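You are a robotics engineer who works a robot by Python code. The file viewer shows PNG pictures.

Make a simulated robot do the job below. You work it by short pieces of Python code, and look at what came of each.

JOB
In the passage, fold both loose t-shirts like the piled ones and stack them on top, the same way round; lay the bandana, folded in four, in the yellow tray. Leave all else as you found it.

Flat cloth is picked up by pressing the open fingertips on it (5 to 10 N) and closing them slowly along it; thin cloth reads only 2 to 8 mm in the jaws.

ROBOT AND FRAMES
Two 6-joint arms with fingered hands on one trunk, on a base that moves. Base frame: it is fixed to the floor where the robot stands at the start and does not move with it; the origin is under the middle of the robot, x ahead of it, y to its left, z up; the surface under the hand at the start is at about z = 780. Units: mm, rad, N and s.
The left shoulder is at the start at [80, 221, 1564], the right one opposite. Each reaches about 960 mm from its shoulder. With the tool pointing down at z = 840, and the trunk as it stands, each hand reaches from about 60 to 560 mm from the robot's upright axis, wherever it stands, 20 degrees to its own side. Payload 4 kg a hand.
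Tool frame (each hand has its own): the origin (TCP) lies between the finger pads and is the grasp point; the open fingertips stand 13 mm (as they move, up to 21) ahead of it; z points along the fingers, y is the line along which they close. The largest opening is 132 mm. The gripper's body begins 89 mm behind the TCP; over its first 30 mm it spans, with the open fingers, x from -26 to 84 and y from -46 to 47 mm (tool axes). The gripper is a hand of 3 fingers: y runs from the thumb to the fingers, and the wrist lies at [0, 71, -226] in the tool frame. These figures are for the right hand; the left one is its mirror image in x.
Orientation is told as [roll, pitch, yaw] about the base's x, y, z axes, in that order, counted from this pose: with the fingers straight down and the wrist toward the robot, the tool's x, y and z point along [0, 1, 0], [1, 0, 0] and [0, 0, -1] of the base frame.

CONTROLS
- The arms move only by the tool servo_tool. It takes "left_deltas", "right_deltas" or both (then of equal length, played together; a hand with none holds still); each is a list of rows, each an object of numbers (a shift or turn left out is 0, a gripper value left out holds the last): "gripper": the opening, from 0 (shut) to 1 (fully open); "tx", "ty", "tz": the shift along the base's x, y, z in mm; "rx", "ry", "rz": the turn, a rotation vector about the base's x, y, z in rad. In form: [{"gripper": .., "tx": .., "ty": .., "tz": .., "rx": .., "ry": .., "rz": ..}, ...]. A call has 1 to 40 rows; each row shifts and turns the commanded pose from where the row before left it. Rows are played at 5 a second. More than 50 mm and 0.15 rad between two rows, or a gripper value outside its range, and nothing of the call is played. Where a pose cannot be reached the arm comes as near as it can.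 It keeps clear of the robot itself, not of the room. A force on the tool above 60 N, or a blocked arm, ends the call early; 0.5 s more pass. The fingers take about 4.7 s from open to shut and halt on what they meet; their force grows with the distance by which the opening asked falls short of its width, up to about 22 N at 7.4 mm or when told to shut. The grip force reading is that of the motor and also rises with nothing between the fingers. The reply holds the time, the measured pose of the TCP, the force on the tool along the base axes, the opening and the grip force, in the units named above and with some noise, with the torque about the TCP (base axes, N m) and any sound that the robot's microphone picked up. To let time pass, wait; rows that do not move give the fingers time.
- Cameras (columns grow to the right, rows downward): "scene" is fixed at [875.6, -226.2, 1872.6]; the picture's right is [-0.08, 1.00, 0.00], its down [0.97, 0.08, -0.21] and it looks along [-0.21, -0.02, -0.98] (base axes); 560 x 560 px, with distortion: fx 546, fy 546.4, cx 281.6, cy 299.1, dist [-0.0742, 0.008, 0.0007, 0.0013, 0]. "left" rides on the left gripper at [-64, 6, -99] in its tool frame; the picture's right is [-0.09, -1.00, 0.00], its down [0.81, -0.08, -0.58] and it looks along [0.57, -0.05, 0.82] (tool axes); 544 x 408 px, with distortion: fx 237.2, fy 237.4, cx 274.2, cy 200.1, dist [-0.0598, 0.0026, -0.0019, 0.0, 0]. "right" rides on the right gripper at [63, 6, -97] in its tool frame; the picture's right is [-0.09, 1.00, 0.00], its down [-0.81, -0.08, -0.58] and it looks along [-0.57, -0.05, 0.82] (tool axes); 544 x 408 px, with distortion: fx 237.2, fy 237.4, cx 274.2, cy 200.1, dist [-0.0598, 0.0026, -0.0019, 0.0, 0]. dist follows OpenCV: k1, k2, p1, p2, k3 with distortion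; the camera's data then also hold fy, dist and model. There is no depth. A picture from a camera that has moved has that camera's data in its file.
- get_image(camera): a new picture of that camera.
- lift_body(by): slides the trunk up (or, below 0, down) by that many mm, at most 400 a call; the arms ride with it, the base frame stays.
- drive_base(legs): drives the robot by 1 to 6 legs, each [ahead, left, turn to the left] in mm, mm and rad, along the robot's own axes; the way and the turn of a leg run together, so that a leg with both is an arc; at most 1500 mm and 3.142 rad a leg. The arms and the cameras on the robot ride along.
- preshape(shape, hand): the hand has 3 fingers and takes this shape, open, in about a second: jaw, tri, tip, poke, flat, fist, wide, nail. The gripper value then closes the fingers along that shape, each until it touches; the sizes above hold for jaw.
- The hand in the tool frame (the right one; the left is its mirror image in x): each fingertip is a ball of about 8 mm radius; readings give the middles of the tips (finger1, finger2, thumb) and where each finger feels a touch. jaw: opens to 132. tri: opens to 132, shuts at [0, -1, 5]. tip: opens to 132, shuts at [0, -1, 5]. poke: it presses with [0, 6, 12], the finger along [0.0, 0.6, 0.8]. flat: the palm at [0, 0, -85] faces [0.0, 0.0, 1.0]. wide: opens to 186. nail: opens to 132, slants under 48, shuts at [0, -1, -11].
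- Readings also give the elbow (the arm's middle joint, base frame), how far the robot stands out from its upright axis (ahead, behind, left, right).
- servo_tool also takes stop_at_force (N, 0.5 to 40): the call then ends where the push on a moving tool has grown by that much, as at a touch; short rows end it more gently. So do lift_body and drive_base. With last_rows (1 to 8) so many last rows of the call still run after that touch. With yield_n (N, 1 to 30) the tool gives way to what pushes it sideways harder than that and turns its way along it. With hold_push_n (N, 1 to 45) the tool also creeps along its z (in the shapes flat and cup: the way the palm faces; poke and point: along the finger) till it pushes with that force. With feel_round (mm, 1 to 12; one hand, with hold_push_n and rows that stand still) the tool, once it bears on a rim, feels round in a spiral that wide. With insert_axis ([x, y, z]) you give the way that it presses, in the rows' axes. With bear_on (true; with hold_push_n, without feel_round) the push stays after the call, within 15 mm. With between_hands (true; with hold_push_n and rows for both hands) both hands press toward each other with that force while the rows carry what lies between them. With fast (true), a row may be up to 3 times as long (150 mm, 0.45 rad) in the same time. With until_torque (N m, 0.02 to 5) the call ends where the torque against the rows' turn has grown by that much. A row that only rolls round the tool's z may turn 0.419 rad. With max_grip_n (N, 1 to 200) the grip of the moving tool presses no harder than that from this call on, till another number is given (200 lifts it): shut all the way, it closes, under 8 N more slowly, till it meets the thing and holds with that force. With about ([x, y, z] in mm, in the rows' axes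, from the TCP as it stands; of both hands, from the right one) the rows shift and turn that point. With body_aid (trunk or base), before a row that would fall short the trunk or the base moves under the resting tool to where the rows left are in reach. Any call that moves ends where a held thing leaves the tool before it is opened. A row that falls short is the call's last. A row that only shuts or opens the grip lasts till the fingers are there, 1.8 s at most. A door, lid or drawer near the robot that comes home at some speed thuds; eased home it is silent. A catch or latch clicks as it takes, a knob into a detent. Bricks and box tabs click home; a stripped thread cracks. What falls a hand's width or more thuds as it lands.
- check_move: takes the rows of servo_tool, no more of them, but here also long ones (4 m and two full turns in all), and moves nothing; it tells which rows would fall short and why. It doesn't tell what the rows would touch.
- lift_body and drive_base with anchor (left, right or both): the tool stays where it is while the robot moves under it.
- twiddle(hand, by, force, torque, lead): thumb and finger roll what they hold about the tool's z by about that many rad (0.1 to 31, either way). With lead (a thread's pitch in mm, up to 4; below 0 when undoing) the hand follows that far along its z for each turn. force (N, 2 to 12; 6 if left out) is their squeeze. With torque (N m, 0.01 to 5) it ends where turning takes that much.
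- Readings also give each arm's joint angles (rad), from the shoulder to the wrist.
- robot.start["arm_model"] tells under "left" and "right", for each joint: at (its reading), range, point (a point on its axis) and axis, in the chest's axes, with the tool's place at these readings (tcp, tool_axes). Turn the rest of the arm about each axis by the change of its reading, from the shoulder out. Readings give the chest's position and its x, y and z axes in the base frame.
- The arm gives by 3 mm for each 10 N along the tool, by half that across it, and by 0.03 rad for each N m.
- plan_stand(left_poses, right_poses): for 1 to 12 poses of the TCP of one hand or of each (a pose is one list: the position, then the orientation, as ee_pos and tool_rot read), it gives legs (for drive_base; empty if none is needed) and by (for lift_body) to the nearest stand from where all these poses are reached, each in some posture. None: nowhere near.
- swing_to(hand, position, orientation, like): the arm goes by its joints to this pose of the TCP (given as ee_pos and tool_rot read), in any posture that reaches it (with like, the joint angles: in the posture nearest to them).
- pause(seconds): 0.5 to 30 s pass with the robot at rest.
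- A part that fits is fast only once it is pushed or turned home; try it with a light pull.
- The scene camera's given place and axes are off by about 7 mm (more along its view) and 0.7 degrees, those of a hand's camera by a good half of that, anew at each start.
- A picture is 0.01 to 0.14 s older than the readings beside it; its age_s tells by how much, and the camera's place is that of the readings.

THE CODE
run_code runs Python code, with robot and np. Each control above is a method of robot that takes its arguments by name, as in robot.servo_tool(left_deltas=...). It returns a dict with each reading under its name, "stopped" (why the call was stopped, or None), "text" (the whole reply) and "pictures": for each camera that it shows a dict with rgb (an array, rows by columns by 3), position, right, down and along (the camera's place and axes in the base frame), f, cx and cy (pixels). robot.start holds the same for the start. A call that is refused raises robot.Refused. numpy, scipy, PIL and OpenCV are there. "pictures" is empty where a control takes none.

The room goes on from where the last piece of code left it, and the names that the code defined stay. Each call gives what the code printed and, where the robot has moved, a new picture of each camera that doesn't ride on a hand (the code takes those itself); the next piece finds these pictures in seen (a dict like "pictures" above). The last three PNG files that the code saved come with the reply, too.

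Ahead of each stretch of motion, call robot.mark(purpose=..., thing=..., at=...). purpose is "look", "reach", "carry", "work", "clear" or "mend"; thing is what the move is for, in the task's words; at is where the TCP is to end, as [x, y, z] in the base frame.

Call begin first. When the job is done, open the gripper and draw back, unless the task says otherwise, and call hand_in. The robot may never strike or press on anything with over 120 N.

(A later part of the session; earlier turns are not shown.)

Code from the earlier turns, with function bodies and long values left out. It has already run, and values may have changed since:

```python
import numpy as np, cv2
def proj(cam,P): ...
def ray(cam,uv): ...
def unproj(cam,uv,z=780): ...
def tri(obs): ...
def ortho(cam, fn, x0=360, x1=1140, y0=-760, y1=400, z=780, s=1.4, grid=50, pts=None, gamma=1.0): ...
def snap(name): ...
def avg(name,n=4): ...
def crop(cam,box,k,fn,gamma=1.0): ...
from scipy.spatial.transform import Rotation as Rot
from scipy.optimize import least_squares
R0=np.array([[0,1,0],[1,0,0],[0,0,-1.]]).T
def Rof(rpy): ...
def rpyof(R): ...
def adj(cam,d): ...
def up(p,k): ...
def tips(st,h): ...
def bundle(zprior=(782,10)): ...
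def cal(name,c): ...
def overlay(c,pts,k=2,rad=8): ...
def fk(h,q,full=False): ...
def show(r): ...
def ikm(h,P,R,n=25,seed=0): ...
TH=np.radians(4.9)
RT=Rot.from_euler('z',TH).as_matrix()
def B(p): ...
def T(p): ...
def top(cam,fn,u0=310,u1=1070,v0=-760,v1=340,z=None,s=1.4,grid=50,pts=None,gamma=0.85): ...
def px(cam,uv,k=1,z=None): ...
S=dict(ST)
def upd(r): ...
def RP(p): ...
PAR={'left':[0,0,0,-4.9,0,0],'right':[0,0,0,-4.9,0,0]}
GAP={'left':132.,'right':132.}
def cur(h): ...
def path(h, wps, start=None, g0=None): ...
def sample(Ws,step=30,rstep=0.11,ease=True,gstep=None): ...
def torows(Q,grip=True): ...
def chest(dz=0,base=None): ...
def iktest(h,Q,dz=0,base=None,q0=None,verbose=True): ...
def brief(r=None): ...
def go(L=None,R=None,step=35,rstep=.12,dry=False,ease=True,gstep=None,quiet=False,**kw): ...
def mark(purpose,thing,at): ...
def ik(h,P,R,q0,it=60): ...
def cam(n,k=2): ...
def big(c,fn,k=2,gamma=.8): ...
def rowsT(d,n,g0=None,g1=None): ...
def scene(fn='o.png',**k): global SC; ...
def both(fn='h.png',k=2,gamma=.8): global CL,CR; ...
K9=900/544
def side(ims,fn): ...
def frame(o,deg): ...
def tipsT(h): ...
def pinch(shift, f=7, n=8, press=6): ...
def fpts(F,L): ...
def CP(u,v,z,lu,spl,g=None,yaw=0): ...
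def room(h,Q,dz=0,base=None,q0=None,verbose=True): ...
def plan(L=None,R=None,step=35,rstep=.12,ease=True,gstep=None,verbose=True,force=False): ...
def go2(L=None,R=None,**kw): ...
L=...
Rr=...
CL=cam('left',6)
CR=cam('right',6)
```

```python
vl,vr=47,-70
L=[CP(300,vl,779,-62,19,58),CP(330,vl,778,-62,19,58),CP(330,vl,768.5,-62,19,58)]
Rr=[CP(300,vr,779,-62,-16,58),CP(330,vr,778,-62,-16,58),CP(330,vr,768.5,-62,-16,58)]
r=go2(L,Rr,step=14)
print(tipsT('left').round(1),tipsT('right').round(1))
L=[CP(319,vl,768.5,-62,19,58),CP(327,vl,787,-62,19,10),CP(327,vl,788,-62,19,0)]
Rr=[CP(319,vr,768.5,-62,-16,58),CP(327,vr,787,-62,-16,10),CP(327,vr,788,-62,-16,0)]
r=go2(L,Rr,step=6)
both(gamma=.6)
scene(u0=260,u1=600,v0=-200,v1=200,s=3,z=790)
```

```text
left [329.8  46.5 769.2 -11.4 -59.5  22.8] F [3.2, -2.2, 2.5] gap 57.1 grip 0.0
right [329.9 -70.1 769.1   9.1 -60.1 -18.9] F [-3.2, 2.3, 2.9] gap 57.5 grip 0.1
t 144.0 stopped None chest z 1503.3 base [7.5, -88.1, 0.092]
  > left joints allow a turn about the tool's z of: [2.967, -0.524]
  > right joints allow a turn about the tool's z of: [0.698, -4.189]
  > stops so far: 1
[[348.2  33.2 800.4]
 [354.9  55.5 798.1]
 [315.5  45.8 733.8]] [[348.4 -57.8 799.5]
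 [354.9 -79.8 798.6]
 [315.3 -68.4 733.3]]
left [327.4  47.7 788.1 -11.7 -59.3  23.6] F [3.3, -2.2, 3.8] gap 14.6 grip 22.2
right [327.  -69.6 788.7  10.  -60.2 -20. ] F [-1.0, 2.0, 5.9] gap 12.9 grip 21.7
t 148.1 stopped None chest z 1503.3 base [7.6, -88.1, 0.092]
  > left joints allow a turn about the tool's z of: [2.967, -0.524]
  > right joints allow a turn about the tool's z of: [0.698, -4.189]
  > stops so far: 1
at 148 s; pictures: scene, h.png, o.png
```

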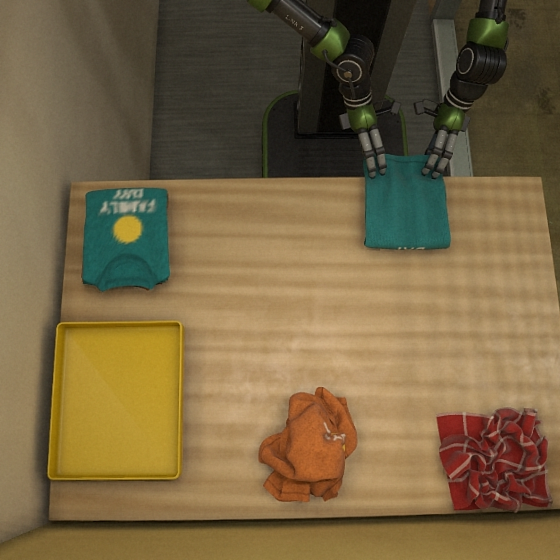

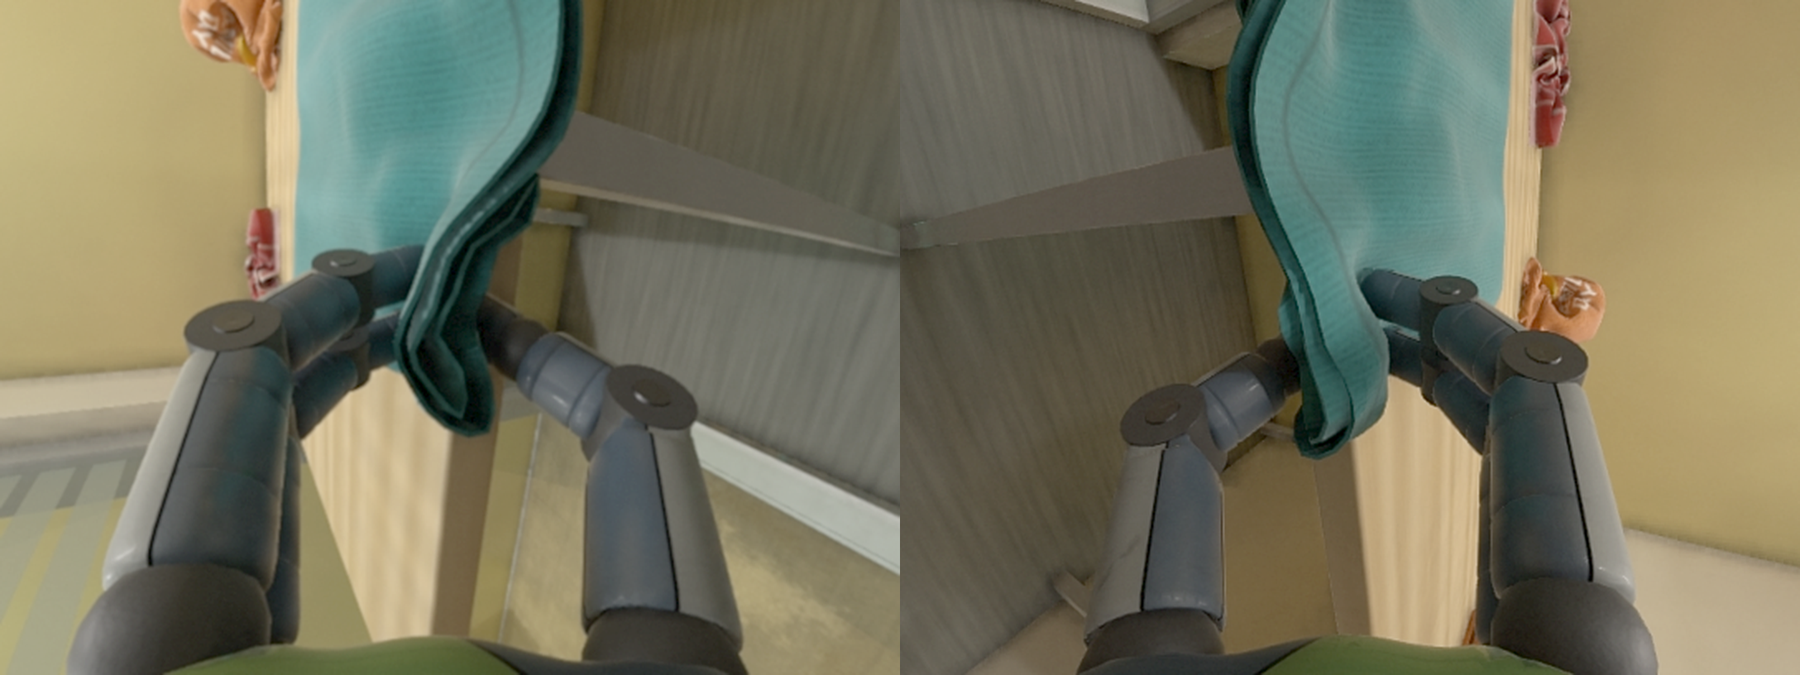

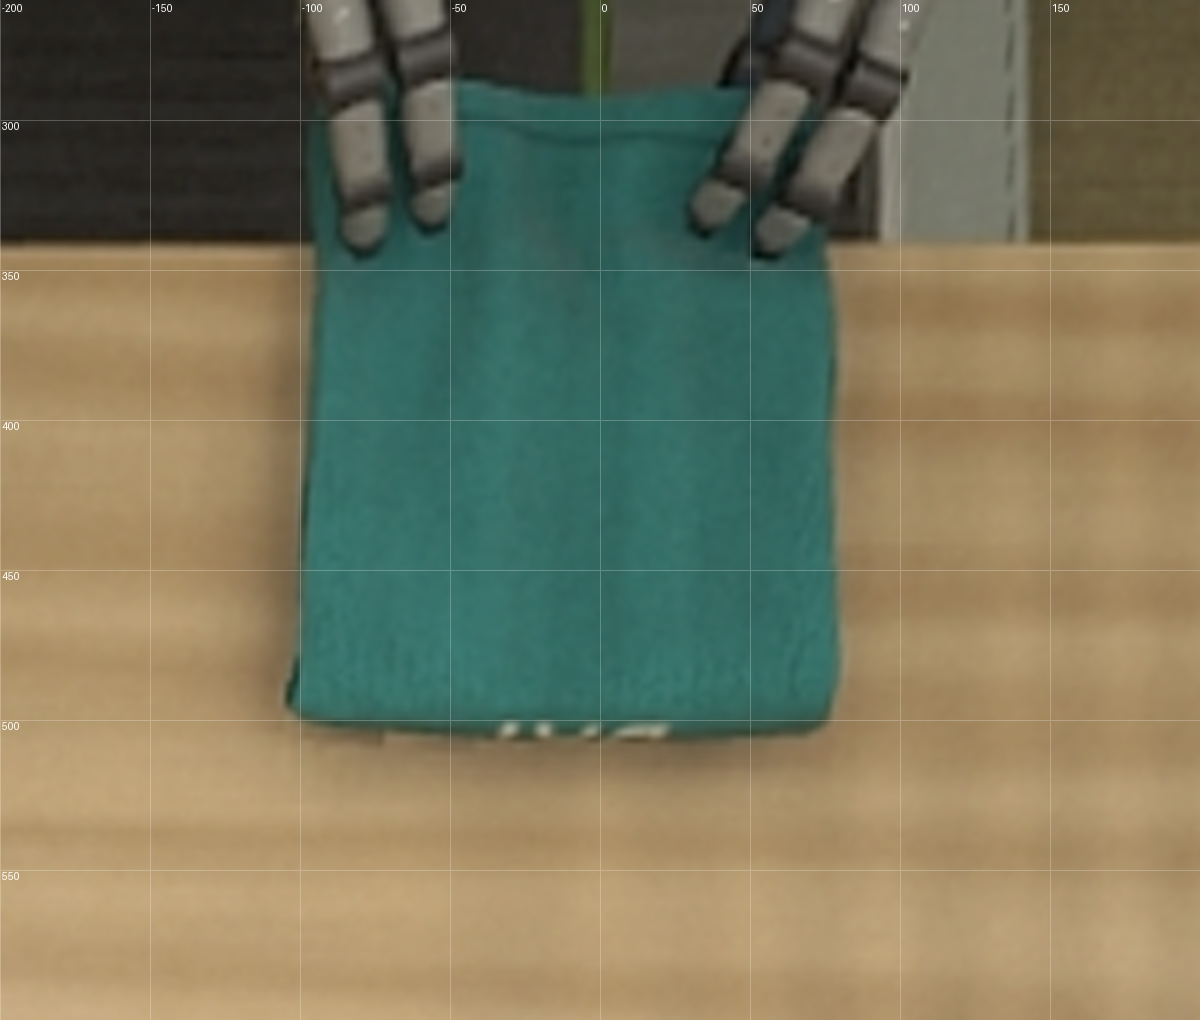

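```python
mark('carry','teal t-shirt',[545,-598,832])
L=[CP(326,vl,810,-62,19),CP(340,vl,860,-62,19)]
Rr=[CP(326,vr,810,-62,-16),CP(340,vr,860,-62,-16)]
r=go2(L,Rr,step=15)
both(gamma=.6)
def laypath(vl,vr,zt,lend,l0=-35):
    P=[(372,zt+192,l0),(400,zt+165,l0+4),(440,zt+125,l0*.65+lend*.35),(480,zt+85,l0*.4+lend*.6),(520,zt+48,l0*.15+lend*.85),(545,zt+23,lend),(590,zt+40,lend-10)]
    return [CP(u,vl,z,l,35,0) for u,z,l in P],[CP(u,vr,z,l,0,0) for u,z,l in P]
for ur in(40,80,120):
  for vr_ in(-380,-420):
    for dz in(0,60):
      for lend in(-5,8):
        b=B([ur,vr_,0]);Lp,Rp=laypath(-540,-657,809,lend)
        o=[]
        for h,w in(('left',Lp),('right',Rp)):
            Q=np.array(w,float);qs,bad=iktest(h,Q,dz,(b[0],b[1],TH),q0=[0,-.2,0,2,0,-1.7,0],verbose=False)
            C,A=chest(dz,(b[0],b[1],TH));E=np.array([fk(h,q,True)[2][3] for q in qs])
            o.append(([x[0] for x in bad],E[0].round().tolist()))
        print(ur,vr_,dz,lend,o)
```

```text
left [339.6  46.3 859.5 -11.  -58.9  22.9] F [2.9, -2.5, 1.1] gap 13.3 grip 22.0
right [339.3 -69.9 858.6   9.5 -59.9 -19.5] F [-2.9, 1.3, 1.2] gap 11.9 grip 22.0
t 149.9 stopped None chest z 1503.2 base [7.5, -88.1, 0.092]
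  > left joints allow a turn about the tool's z of: [2.967, -0.524]
  > right joints allow a turn about the tool's z of: [1.047, -4.189]
  > stops so far: 1
40 -380 0 -5 [([], [68.0, 234.0, -379.0]), ([1, 2, 3, 4, 5], [-68.0, -172.0, -346.0])]
40 -380 0 8 [([5, 6], [68.0, 234.0, -379.0]), ([1, 2, 3, 4, 5, 6], [-68.0, -172.0, -346.0])]
40 -380 60 -5 [([5, 6], [64.0, 239.0, -378.0]), ([], [-75.0, -169.0, -343.0])]
40 -380 60 8 [([4, 5, 6], [64.0, 239.0, -378.0]), ([3, 5], [-75.0, -169.0, -343.0])]
40 -420 0 -5 [([], [46.0, 256.0, -376.0]), ([1, 2, 3, 4, 5], [-85.0, -203.0, -342.0])]
40 -420 0 8 [([5, 6], [46.0, 256.0, -376.0]), ([1, 2, 3, 4, 5, 6], [-85.0, -203.0, -342.0])]
40 -420 60 -5 [([5, 6], [42.0, 260.0, -375.0]), ([], [-91.0, -203.0, -339.0])]
40 -420 60 8 [([4, 5, 6], [42.0, 260.0, -375.0]), ([3, 5], [-91.0, -203.0, -339.0])]
80 -380 0 -5 [([], [57.0, 254.0, -377.0]), ([2, 3, 4, 5], [-101.0, -143.0, -325.0])]
80 -380 0 8 [([5], [57.0, 254.0, -377.0]), ([2, 3, 4, 5, 6], [-101.0, -143.0, -325.0])]
80 -380 60 -5 [([5, 6], [54.0, 260.0, -376.0]), ([], [-104.0, -141.0, -323.0])]
80 -380 60 8 [([5, 6], [54.0, 260.0, -376.0]), ([3, 4], [-104.0, -141.0, -323.0])]
80 -420 0 -5 [([], [34.0, 280.0, -372.0]), ([2, 3, 4, 5], [-127.0, -193.0, -318.0])]
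80 -420 0 8 [([], [34.0, 280.0, -372.0]), ([2, 3, 4, 5, 6], [-127.0, -193.0, -318.0])]
80 -420 60 -5 [([5], [31.0, 285.0, -371.0]), ([], [-129.0, -192.0, -316.0])]
80 -420 60 8 [([5, 6], [31.0, 285.0, -371.0]), ([3, 4], [-129.0, -192.0, -316.0])]
120 -380 0 -5 [([], [53.0, 274.0, -374.0]), ([3, 4, 5], [-120.0, -98.0, -299.0])]
120 -380 0 8 [([], [53.0, 274.0, -374.0]), ([2, 3, 4, 5, 6], [-120.0, -98.0, -299.0])]
120 -380 60 -5 [([], [51.0, 280.0, -373.0]), ([], [-119.0, -98.0, -300.0])]
120 -380 60 8 [([5, 6], [51.0, 280.0, -373.0]), ([3, 4], [-119.0, -98.0, -300.0])]
120 -420 0 -5 [([], [32.0, 305.0, -367.0]), ([3, 4, 5], [-166.0, -173.0, -286.0])]
120 -420 0 8 [([], [32.0, 305.0, -367.0]), ([2, 3, 4, 5, 6], [-166.0, -173.0, -286.0])]
120 -420 60 -5 [([], [29.0, 309.0, -365.0]), ([], [-163.0, -174.0, -289.0])]
120 -420 60 8 [([5, 6], [29.0, 309.0, -365.0]), ([3, 4, 5], [-163.0, -174.0, -289.0])]
at 151 s; pictures: scene, h.png
```

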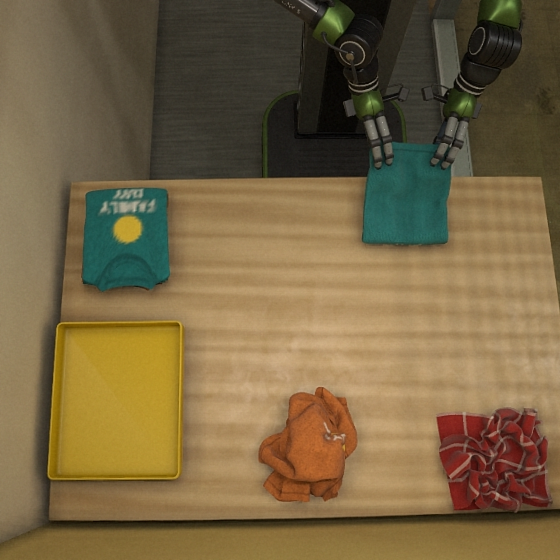

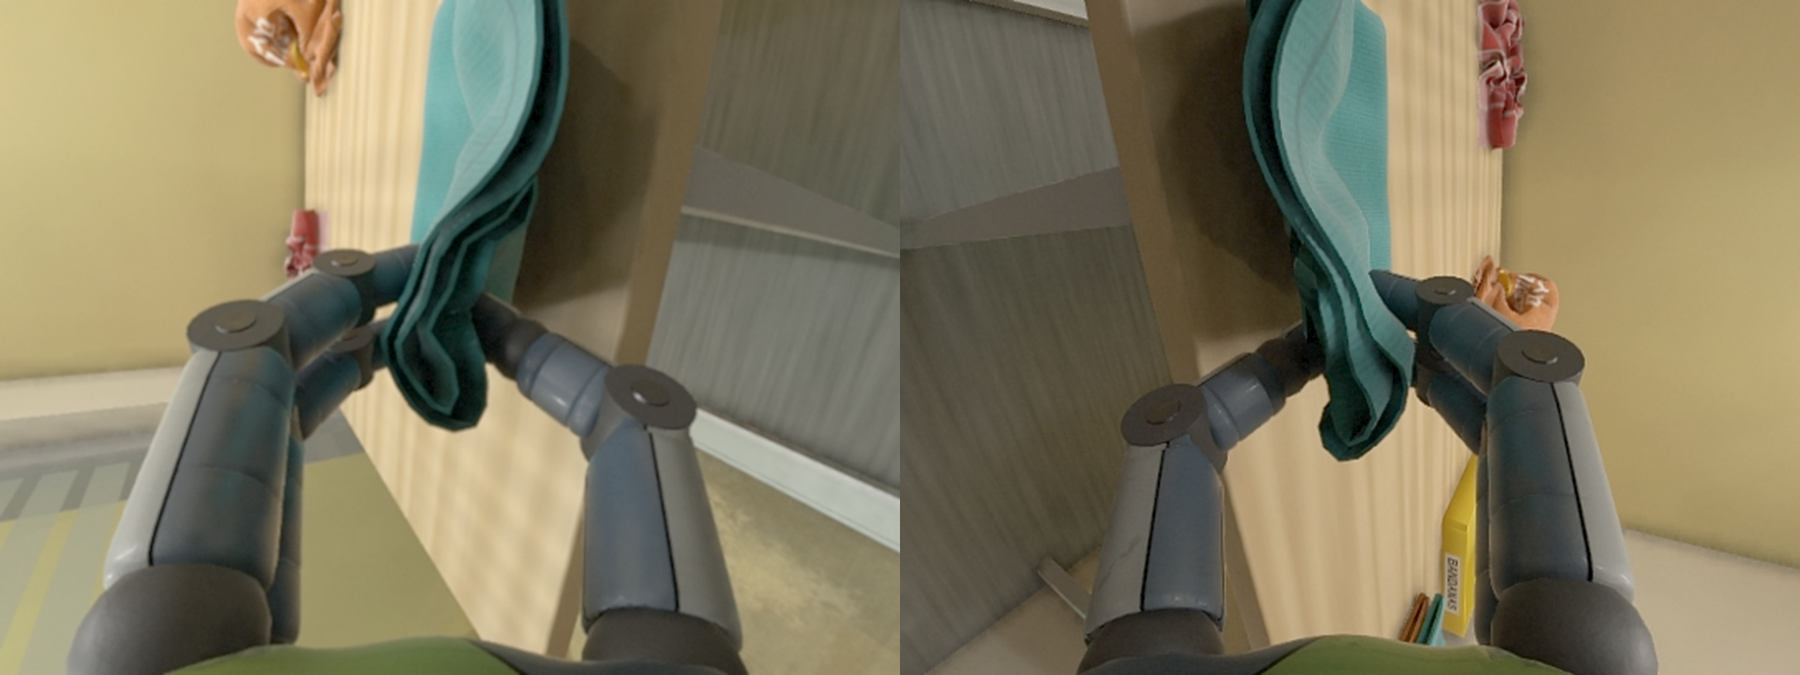

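```python
print('right leg foot',px(CR,(143,563),K9,0).round(),px(CR,(138,575),K9,0).round())
for ur in(70,110):
  for vr_,hd in((-380,-12),(-380,-22),(-400,-15)):
    for dz in(30,60,85):
      for lend in(-3,6):
        b=B([ur,vr_,0]);Lp,Rp=laypath(-540,-657,809,lend);th=TH+np.radians(hd)
        o=[]
        for h,w in(('left',Lp),('right',Rp)):
            Q=np.array(w,float);qs,bad=iktest(h,Q,dz,(b[0],b[1],th),q0=[0,-.2,0,2,0,-1.7,0],verbose=False)
            E=np.array([fk(h,q,True)[2][3] for q in qs])
            o.append(([x[0] for x in bad],E[0,:2].round().tolist(),qs[:,3].min().round(2),np.abs(qs[:,5]).max().round(2)))
        if not o[0][0] and not o[1][0]: print(ur,vr_,hd,dz,lend,o)
```

```text
right leg foot [ 383. -692.    0.] [ 365. -710.    0.]
70 -380 -12 60 -3 [([], [24.0, 284.0], np.float64(0.49), np.float64(1.54)), ([], [-70.0, -217.0], np.float64(0.63), np.float64(1.94))]
70 -380 -22 30 -3 [([], [-8.0, 305.0], np.float64(1.01), np.float64(1.65)), ([], [-24.0, -242.0], np.float64(0.49), np.float64(2.01))]
70 -400 -15 60 -3 [([], [0.0, 301.0], np.float64(0.69), np.float64(1.58)), ([], [-60.0, -241.0], np.float64(0.51), np.float64(1.93))]
110 -380 -12 60 -3 [([], [26.0, 305.0], np.float64(0.78), np.float64(1.53)), ([], [-108.0, -206.0], np.float64(0.91), np.float64(1.94))]
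110 -380 -12 85 -3 [([], [26.0, 304.0], np.float64(0.53), np.float64(1.46)), ([], [-107.0, -206.0], np.float64(0.74), np.float64(1.87))]
110 -380 -22 60 -3 [([], [0.0, 329.0], np.float64(0.99), np.float64(1.56)), ([], [-68.0, -245.0], np.float64(0.63), np.float64(1.94))]
110 -400 -15 60 -3 [([], [5.0, 326.0], np.float64(0.9), np.float64(1.57)), ([], [-100.0, -242.0], np.float64(0.85), np.float64(1.94))]
110 -400 -15 85 -3 [([], [6.0, 325.0], np.float64(0.71), np.float64(1.5)), ([], [-99.0, -242.0], np.float64(0.66), np.float64(1.87))]
at 151 s; pictures: none, as the robot has not moved
```

```python
dv=-35
L=[CP(350,vl+dv*.3,905,-52,23),CP(352,vl+dv,945,-42,28)]
Rr=[CP(350,vr+dv*.3,905,-52,-12),CP(352,vr+dv,945,-42,-7)]
r=go2(L,Rr,step=22)
r=upd(robot.lift_body(by=65))
both(gamma=.6)
def baseT():
    x,y,th=S['robot x, y, heading'];p=T([x,y,0]);return np.array([p[0],p[1],np.degrees(th-TH)])
def legs(pts):
    p=baseT();out=[]
    for q in pts:
        q=np.array(q,float);dth=np.radians(q[2]-p[2]);a=np.radians(p[2])+dth/2
        d=q[:2]-p[:2];k=1 if abs(dth)<1e-6 else (dth/2)/np.sin(dth/2)
        out.append([float(k*(np.cos(a)*d[0]+np.sin(a)*d[1])),float(k*(-np.sin(a)*d[0]+np.cos(a)*d[1])),float(dth)]);p=q
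    return out
def drive(pts,**kw):
    r=upd(robot.drive_base(legs=legs(pts),**kw))
    for h in('left','right'): PAR[h]=list(cur(h))
    brief(r);print('base (table frame)',baseT().round(1));return r
print(baseT(),legs([(20,-290,-5),(110,-385,-14)]),cur('left'),cur('right'))
scene(u0=200,u1=700,v0=-400,v1=200,s=2)
```

```text
left [352.2  11.7 945.3 -11.1 -38.6  30.6] F [2.4, -1.9, 0.3] gap 12.9 grip 22.0
right [ 352.5 -105.4  945.4    2.8  -41.9   -7.7] F [-2.0, 1.8, 0.9] gap 11.6 grip 22.6
t 152.7 stopped None chest z 1503.2 base [7.5, -88.1, 0.092]
  > left joints allow a turn about the tool's z of: [2.618, -1.222]
  > right joints allow a turn about the tool's z of: [1.745, -4.014]
  > stops so far: 1
[  0.047 -88.427   0.371] [[28.087091621810274, -200.67609994198048, -0.09374532925199433], [104.5526824659298, -78.92396304368589, -0.15707963267948966]] [ 352.499   11.834 1009.1    -11.142  -38.665   30.607] [ 352.386 -105.385 1009.4      2.783  -41.933   -7.723]
at 157 s; pictures: scene, h.png, o.png
```

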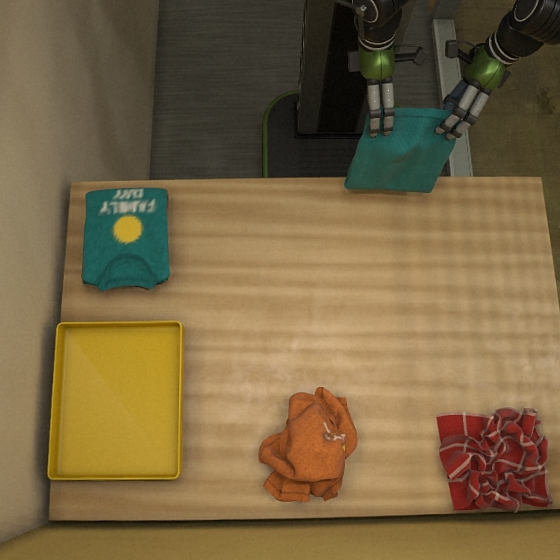

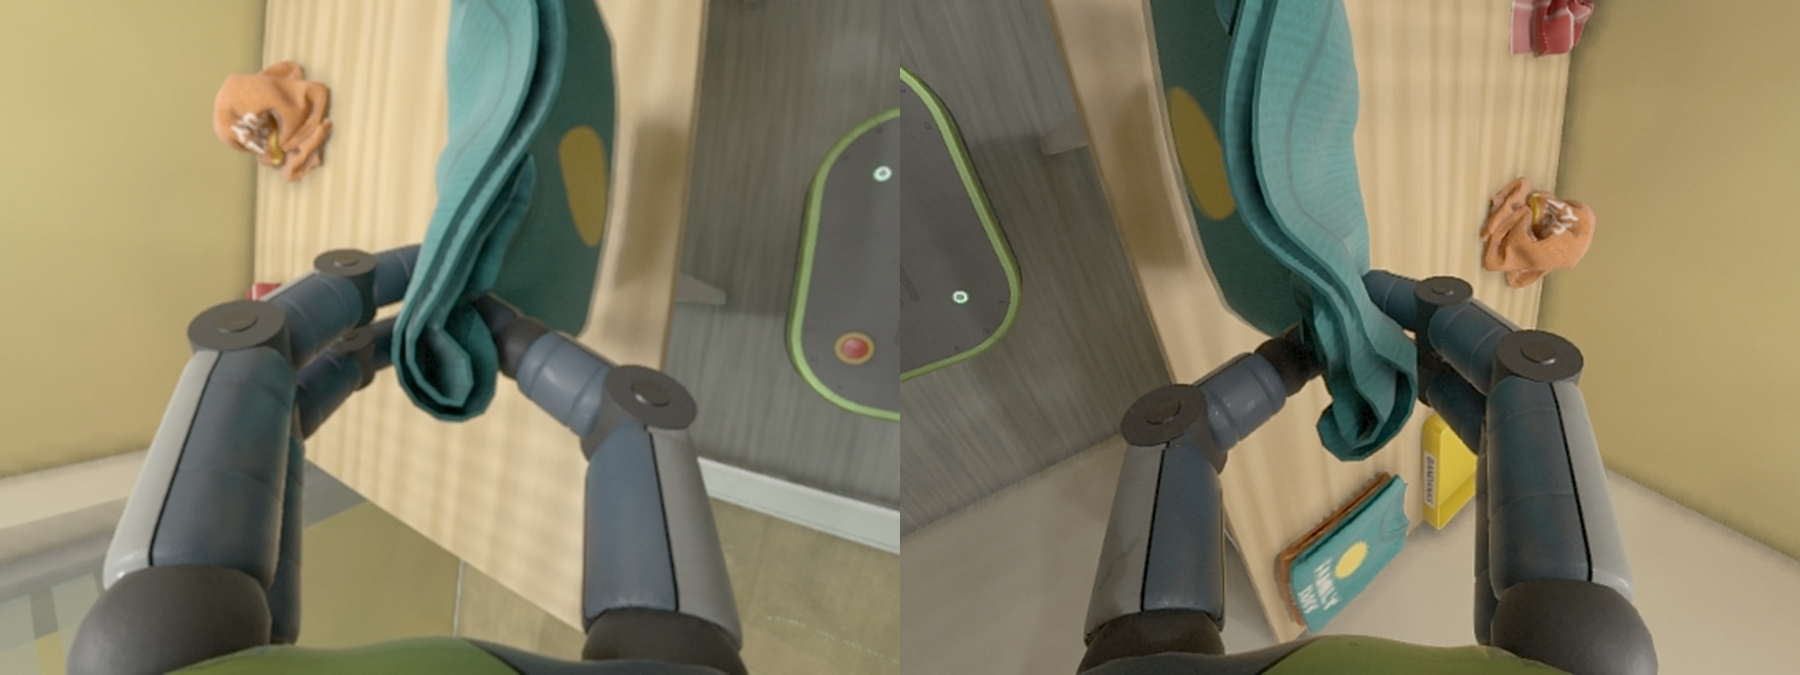

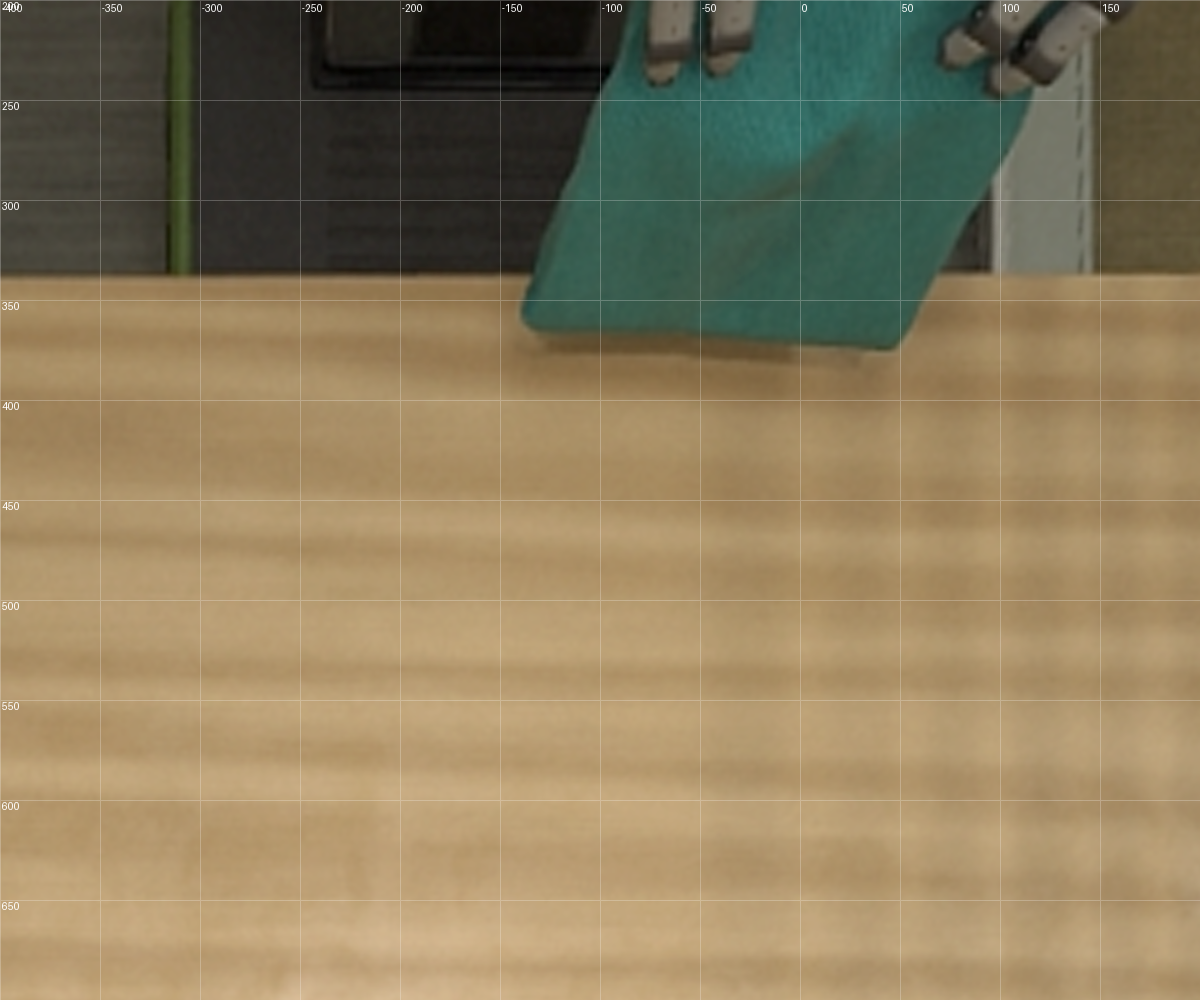

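```python
def after(stand):
    p=baseT();out={}
    for h in('left','right'):
        for nm,P in(('elbow',T(S[h+'_elbow'])),('tcp',T(S[h+'_ee_pos']))):
            a=np.radians(stand[2]-p[2]);d=P[:2]-p[:2]
            out[h+' '+nm]=np.r_[np.array(stand[:2])+[np.cos(a)*d[0]-np.sin(a)*d[1],np.sin(a)*d[0]+np.cos(a)*d[1]],P[2]].round()
    return out
A_=after((110,-385,-14));print(A_)
assert A_['right elbow'][1]>-668
r=drive([(20,-290,-5),(110,-385,-14)])
scene(u0=200,u1=700,v0=-760,v1=-160,s=2)
both(gamma=.6)
```

```text
{'left elbow': array([ 100., -137., 1222.]), 'left tcp': array([ 476., -375., 1009.]), 'right elbow': array([  50., -668., 1203.]), 'right tcp': array([ 447., -489., 1009.])}
Traceback (most recent call last):
  File "code54", line 10, in <module>
    assert A_['right elbow'][1]>-668
           ^^^^^^^^^^^^^^^^^^^^^^^^^
AssertionError
at 157 s; pictures: none, as the robot has not moved
```

```python
def CPy(u,v,z,lu,spl,g=None,turn=0):
    R=RT@Rot.from_euler('z',np.radians(turn)).as_matrix()@Rot.from_euler('y',np.radians(lu)).as_matrix()@Rot.from_euler('x',np.radians(-spl)).as_matrix()@R0
    a=least_squares(lambda a:Rot.from_matrix(RP([0,0,0,*a])@R.T).as_rotvec(),[turn,lu,spl]).x
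    return [u,v,z,*a,g]
def pair(u,v,z,lu,sl=35,sr=0,w=117,turn=0,g=None):
    d=np.array([-np.sin(np.radians(turn)),np.cos(np.radians(turn))])*w/2
    return CPy(u+d[0],v+d[1],z,lu,sl,g,turn),CPy(u-d[0],v-d[1],z,lu,sr,g,turn)
a,b=pair(305,-205,1012,-36,35,0,117,12)
print(plan([a],[b],step=25))
r=go2([a],[b],step=25)
A_=after((110,-385,-14));print(A_)
assert A_['right elbow'][1]>-650
r=drive([(20,-290,-5),(110,-385,-14)])
scene(u0=200,u1=700,v0=-760,v1=-160,s=2)
both(gamma=.6)
```

```text
9 rows every row is in reach
left OK bad [] elbow v 150..235 u -73..-2 z>1211 | wrist v -32..118 u 216..271 z>1203 | cam v>-170 | j3>2.10 j5<1.61 j6<0.68
right OK bad [] elbow v -384..-336 u -96..11 z>1202 | wrist v -278..-133 u 243..254 z>1223 | cam v>-195 | j3>2.11 j5<1.76 j6<0.71
True
left [ 291.7 -147.5 1012.3    0.1  -38.2   29.8] F [2.3, -1.7, 0.5] gap 12.6 grip 22.0
right [ 316.8 -261.9 1012.9   11.9  -35.3   -7.4] F [-2.1, 1.7, 0.7] gap 11.6 grip 21.8
t 159.4 stopped None chest z 1568.0 base [7.6, -88.1, 0.092]
  > left joints allow a turn about the tool's z of: [4.189, -1.571]
  > right joints allow a turn about the tool's z of: [1.047, -2.967]
  > stops so far: 1
{'left elbow': array([ 191.,  -70., 1212.]), 'left tcp': array([ 378., -515., 1012.]), 'right elbow': array([ -45., -603., 1236.]), 'right tcp': array([ 374., -632., 1013.])}
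left [ 376.9 -514.3 1012.8  -14.3  -29.6   38.4] F [1.6, -2.4, 0.3] gap 12.6 grip 21.8
right [ 372.9 -631.1 1013.2   -2.4  -35.9    1.7] F [-1.9, 1.4, 0.8] gap 11.6 grip 22.2
t 162.9 stopped None chest z 1568.0 base [147.7, -372.4, -0.163]
  > stops so far: 1
base (table frame) [ 115.4 -383.7  -14.2]
at 163 s; pictures: scene, o.png, h.png
```

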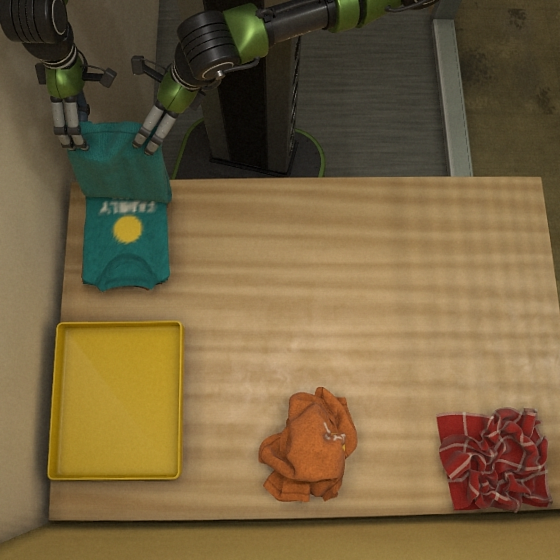

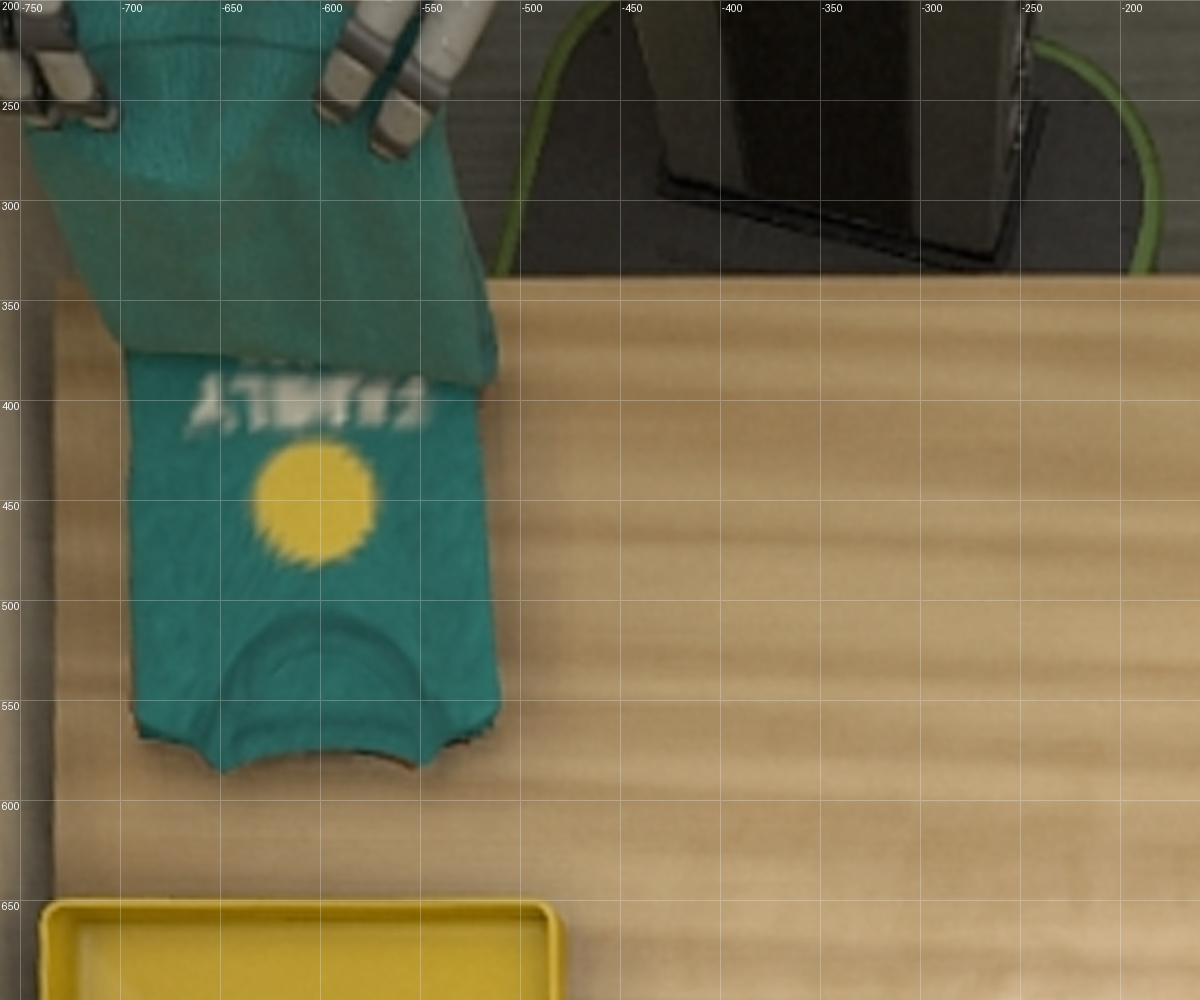

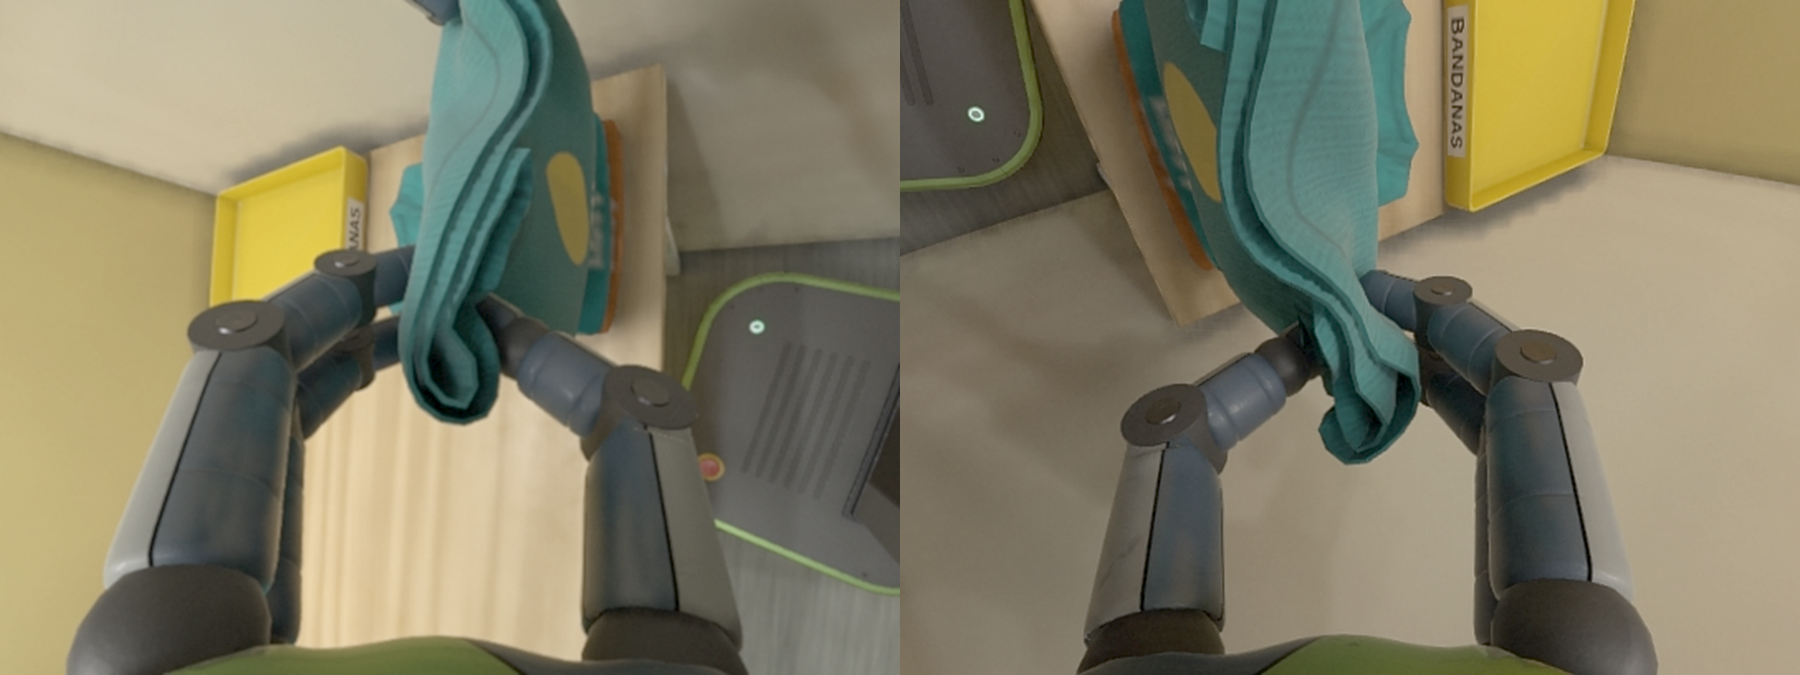

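```python
def pairs(P,**k):
    X=[pair(*p,**k) for p in P];return [x[0] for x in X],[x[1] for x in X]
L,Rr=pairs([(356,-591,1000,-35),(362,-591,982,-35),(402,-591,970,-32),(448,-591,944,-27),(490,-591,906,-20)],sl=31,sr=-3,turn=2.5)
L2,Rr2=pairs([(522,-591,866,-11),(543,-591,833,-3),(585,-591,850,-10)],sl=31,sr=-3,turn=2)
print(plan(L+L2,Rr+Rr2,step=16))
r=go2(L,Rr,step=16)
scene(u0=250,u1=700,v0=-760,v1=-400,s=2.5,z=815)
both(gamma=.6)
```

```text
24 rows every row is in reach
left OK bad [] elbow v -262..-70 u 187..363 z>1189 | wrist v -419..-383 u 295..615 z>1030 | cam v>-553 | j3>0.83 j5<1.53 j6<1.03
right OK bad [] elbow v -632..-560 u -46..321 z>1189 | wrist v -664..-627 u 288..619 z>1062 | cam v>-577 | j3>0.73 j5<1.90 j6<0.38
True
left [ 488.2 -533.6  905.7   -3.2  -19.    30.8] F [0.8, -1.9, 0.7] gap 12.6 grip 22.7
right [ 493.2 -649.7  905.7    2.8  -19.7   -4.1] F [-0.7, 0.7, 0.9] gap 11.6 grip 21.2
t 166.5 stopped None chest z 1568.0 base [147.7, -372.4, -0.163]
  > left joints allow a turn about the tool's z of: [3.665, -2.094]
  > right joints allow a turn about the tool's z of: [3.142, -2.618]
  > stops so far: 1
at 170 s; pictures: scene, o.png, h.png
```

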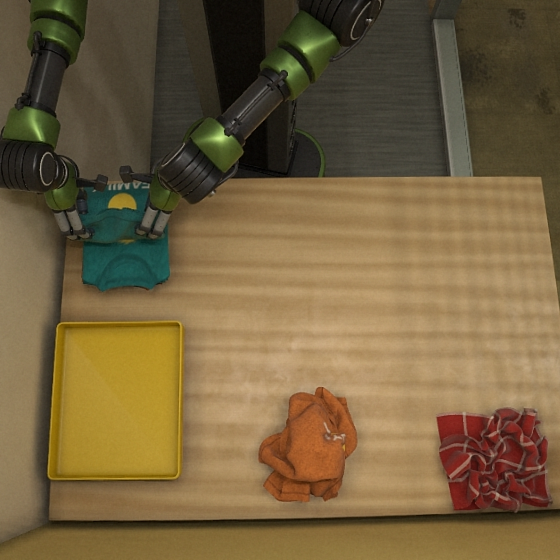

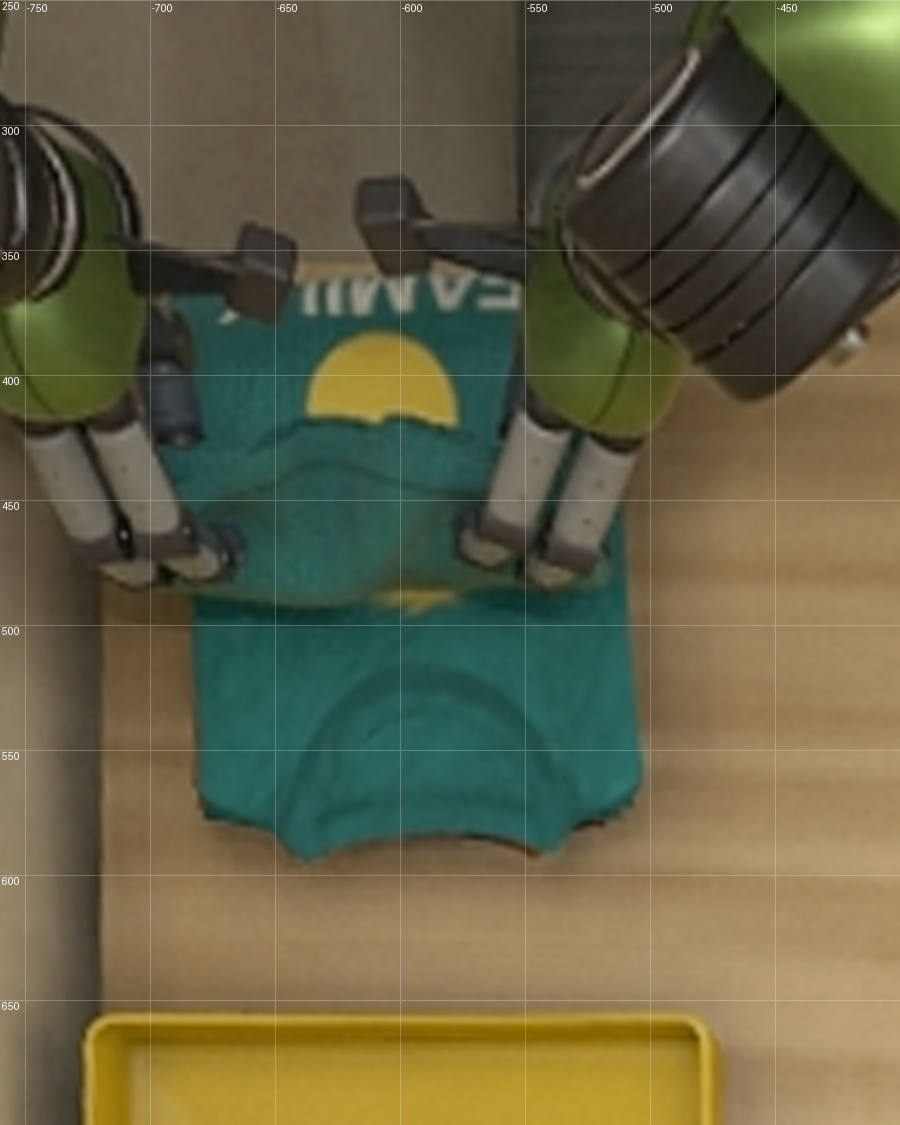

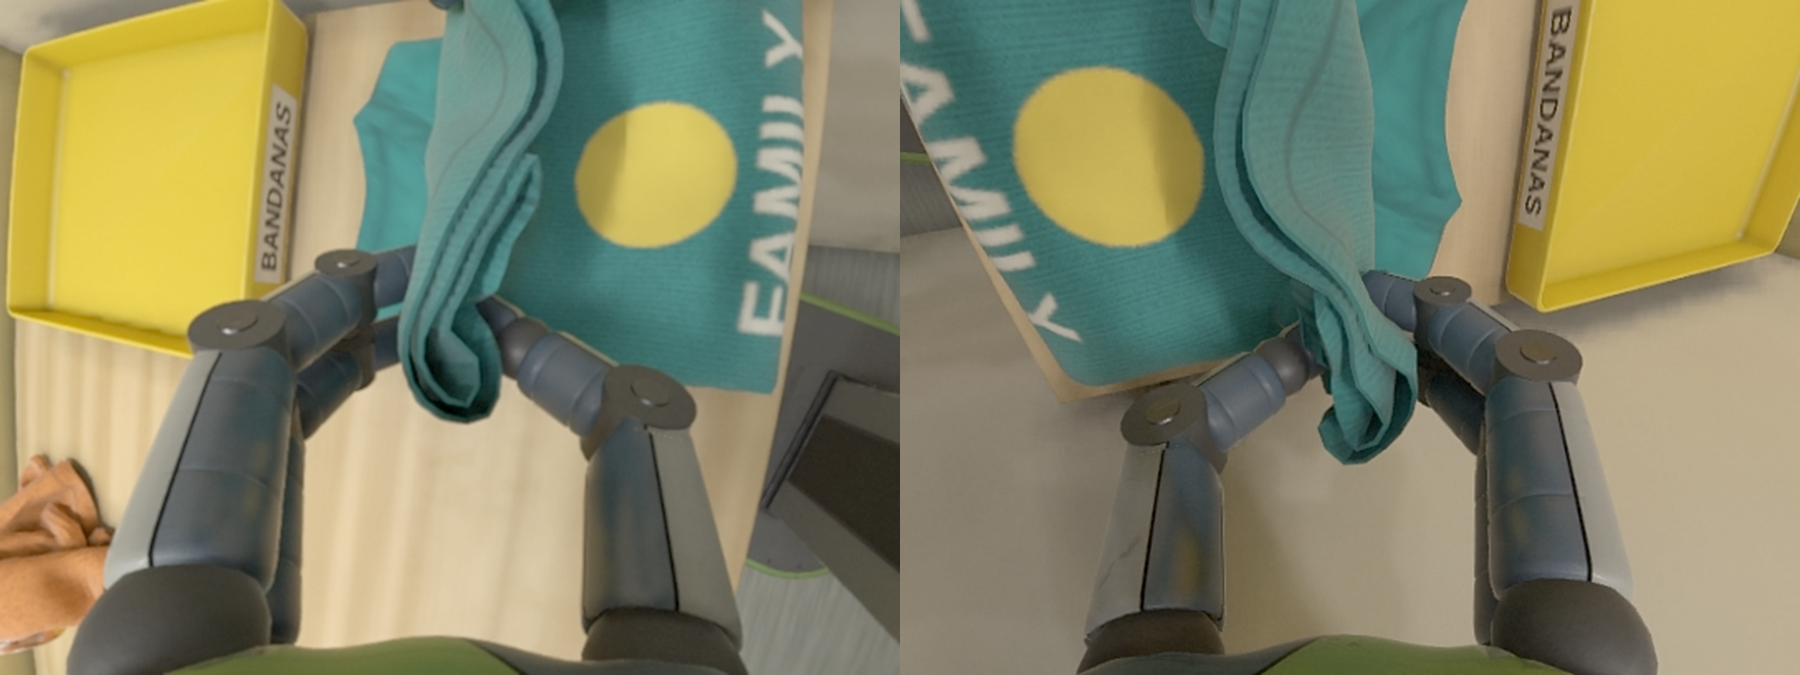

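```python
L,Rr=pairs([(522,-591,868,-11),(544,-591,838,-3)],sl=31,sr=-3,turn=1.5)
r=go2(L,Rr,step=14)
scene(u0=300,u1=700,v0=-760,v1=-400,s=2.5,z=820)
both(gamma=.6)
```

```text
left [ 541.5 -532.4  840.4    0.6   -3.8   31. ] F [-1.3, -1.5, 7.3] gap 12.9 grip 22.4
right [ 545.  -649.6  841.1    1.9   -3.1   -3.1] F [-2.0, 0.6, 8.1] gap 10.9 grip 22.0
t 172.2 stopped None chest z 1568.3 base [147.6, -372.4, -0.163]
  > left_touch: [-, [16.6, 9.8, 13.8], -]
  > left joints allow a turn about the tool's z of: [3.316, -2.443]
  > right joints allow a turn about the tool's z of: [3.142, -2.793]
  > stops so far: 1
at 176 s; pictures: scene, o.png, h.png
```

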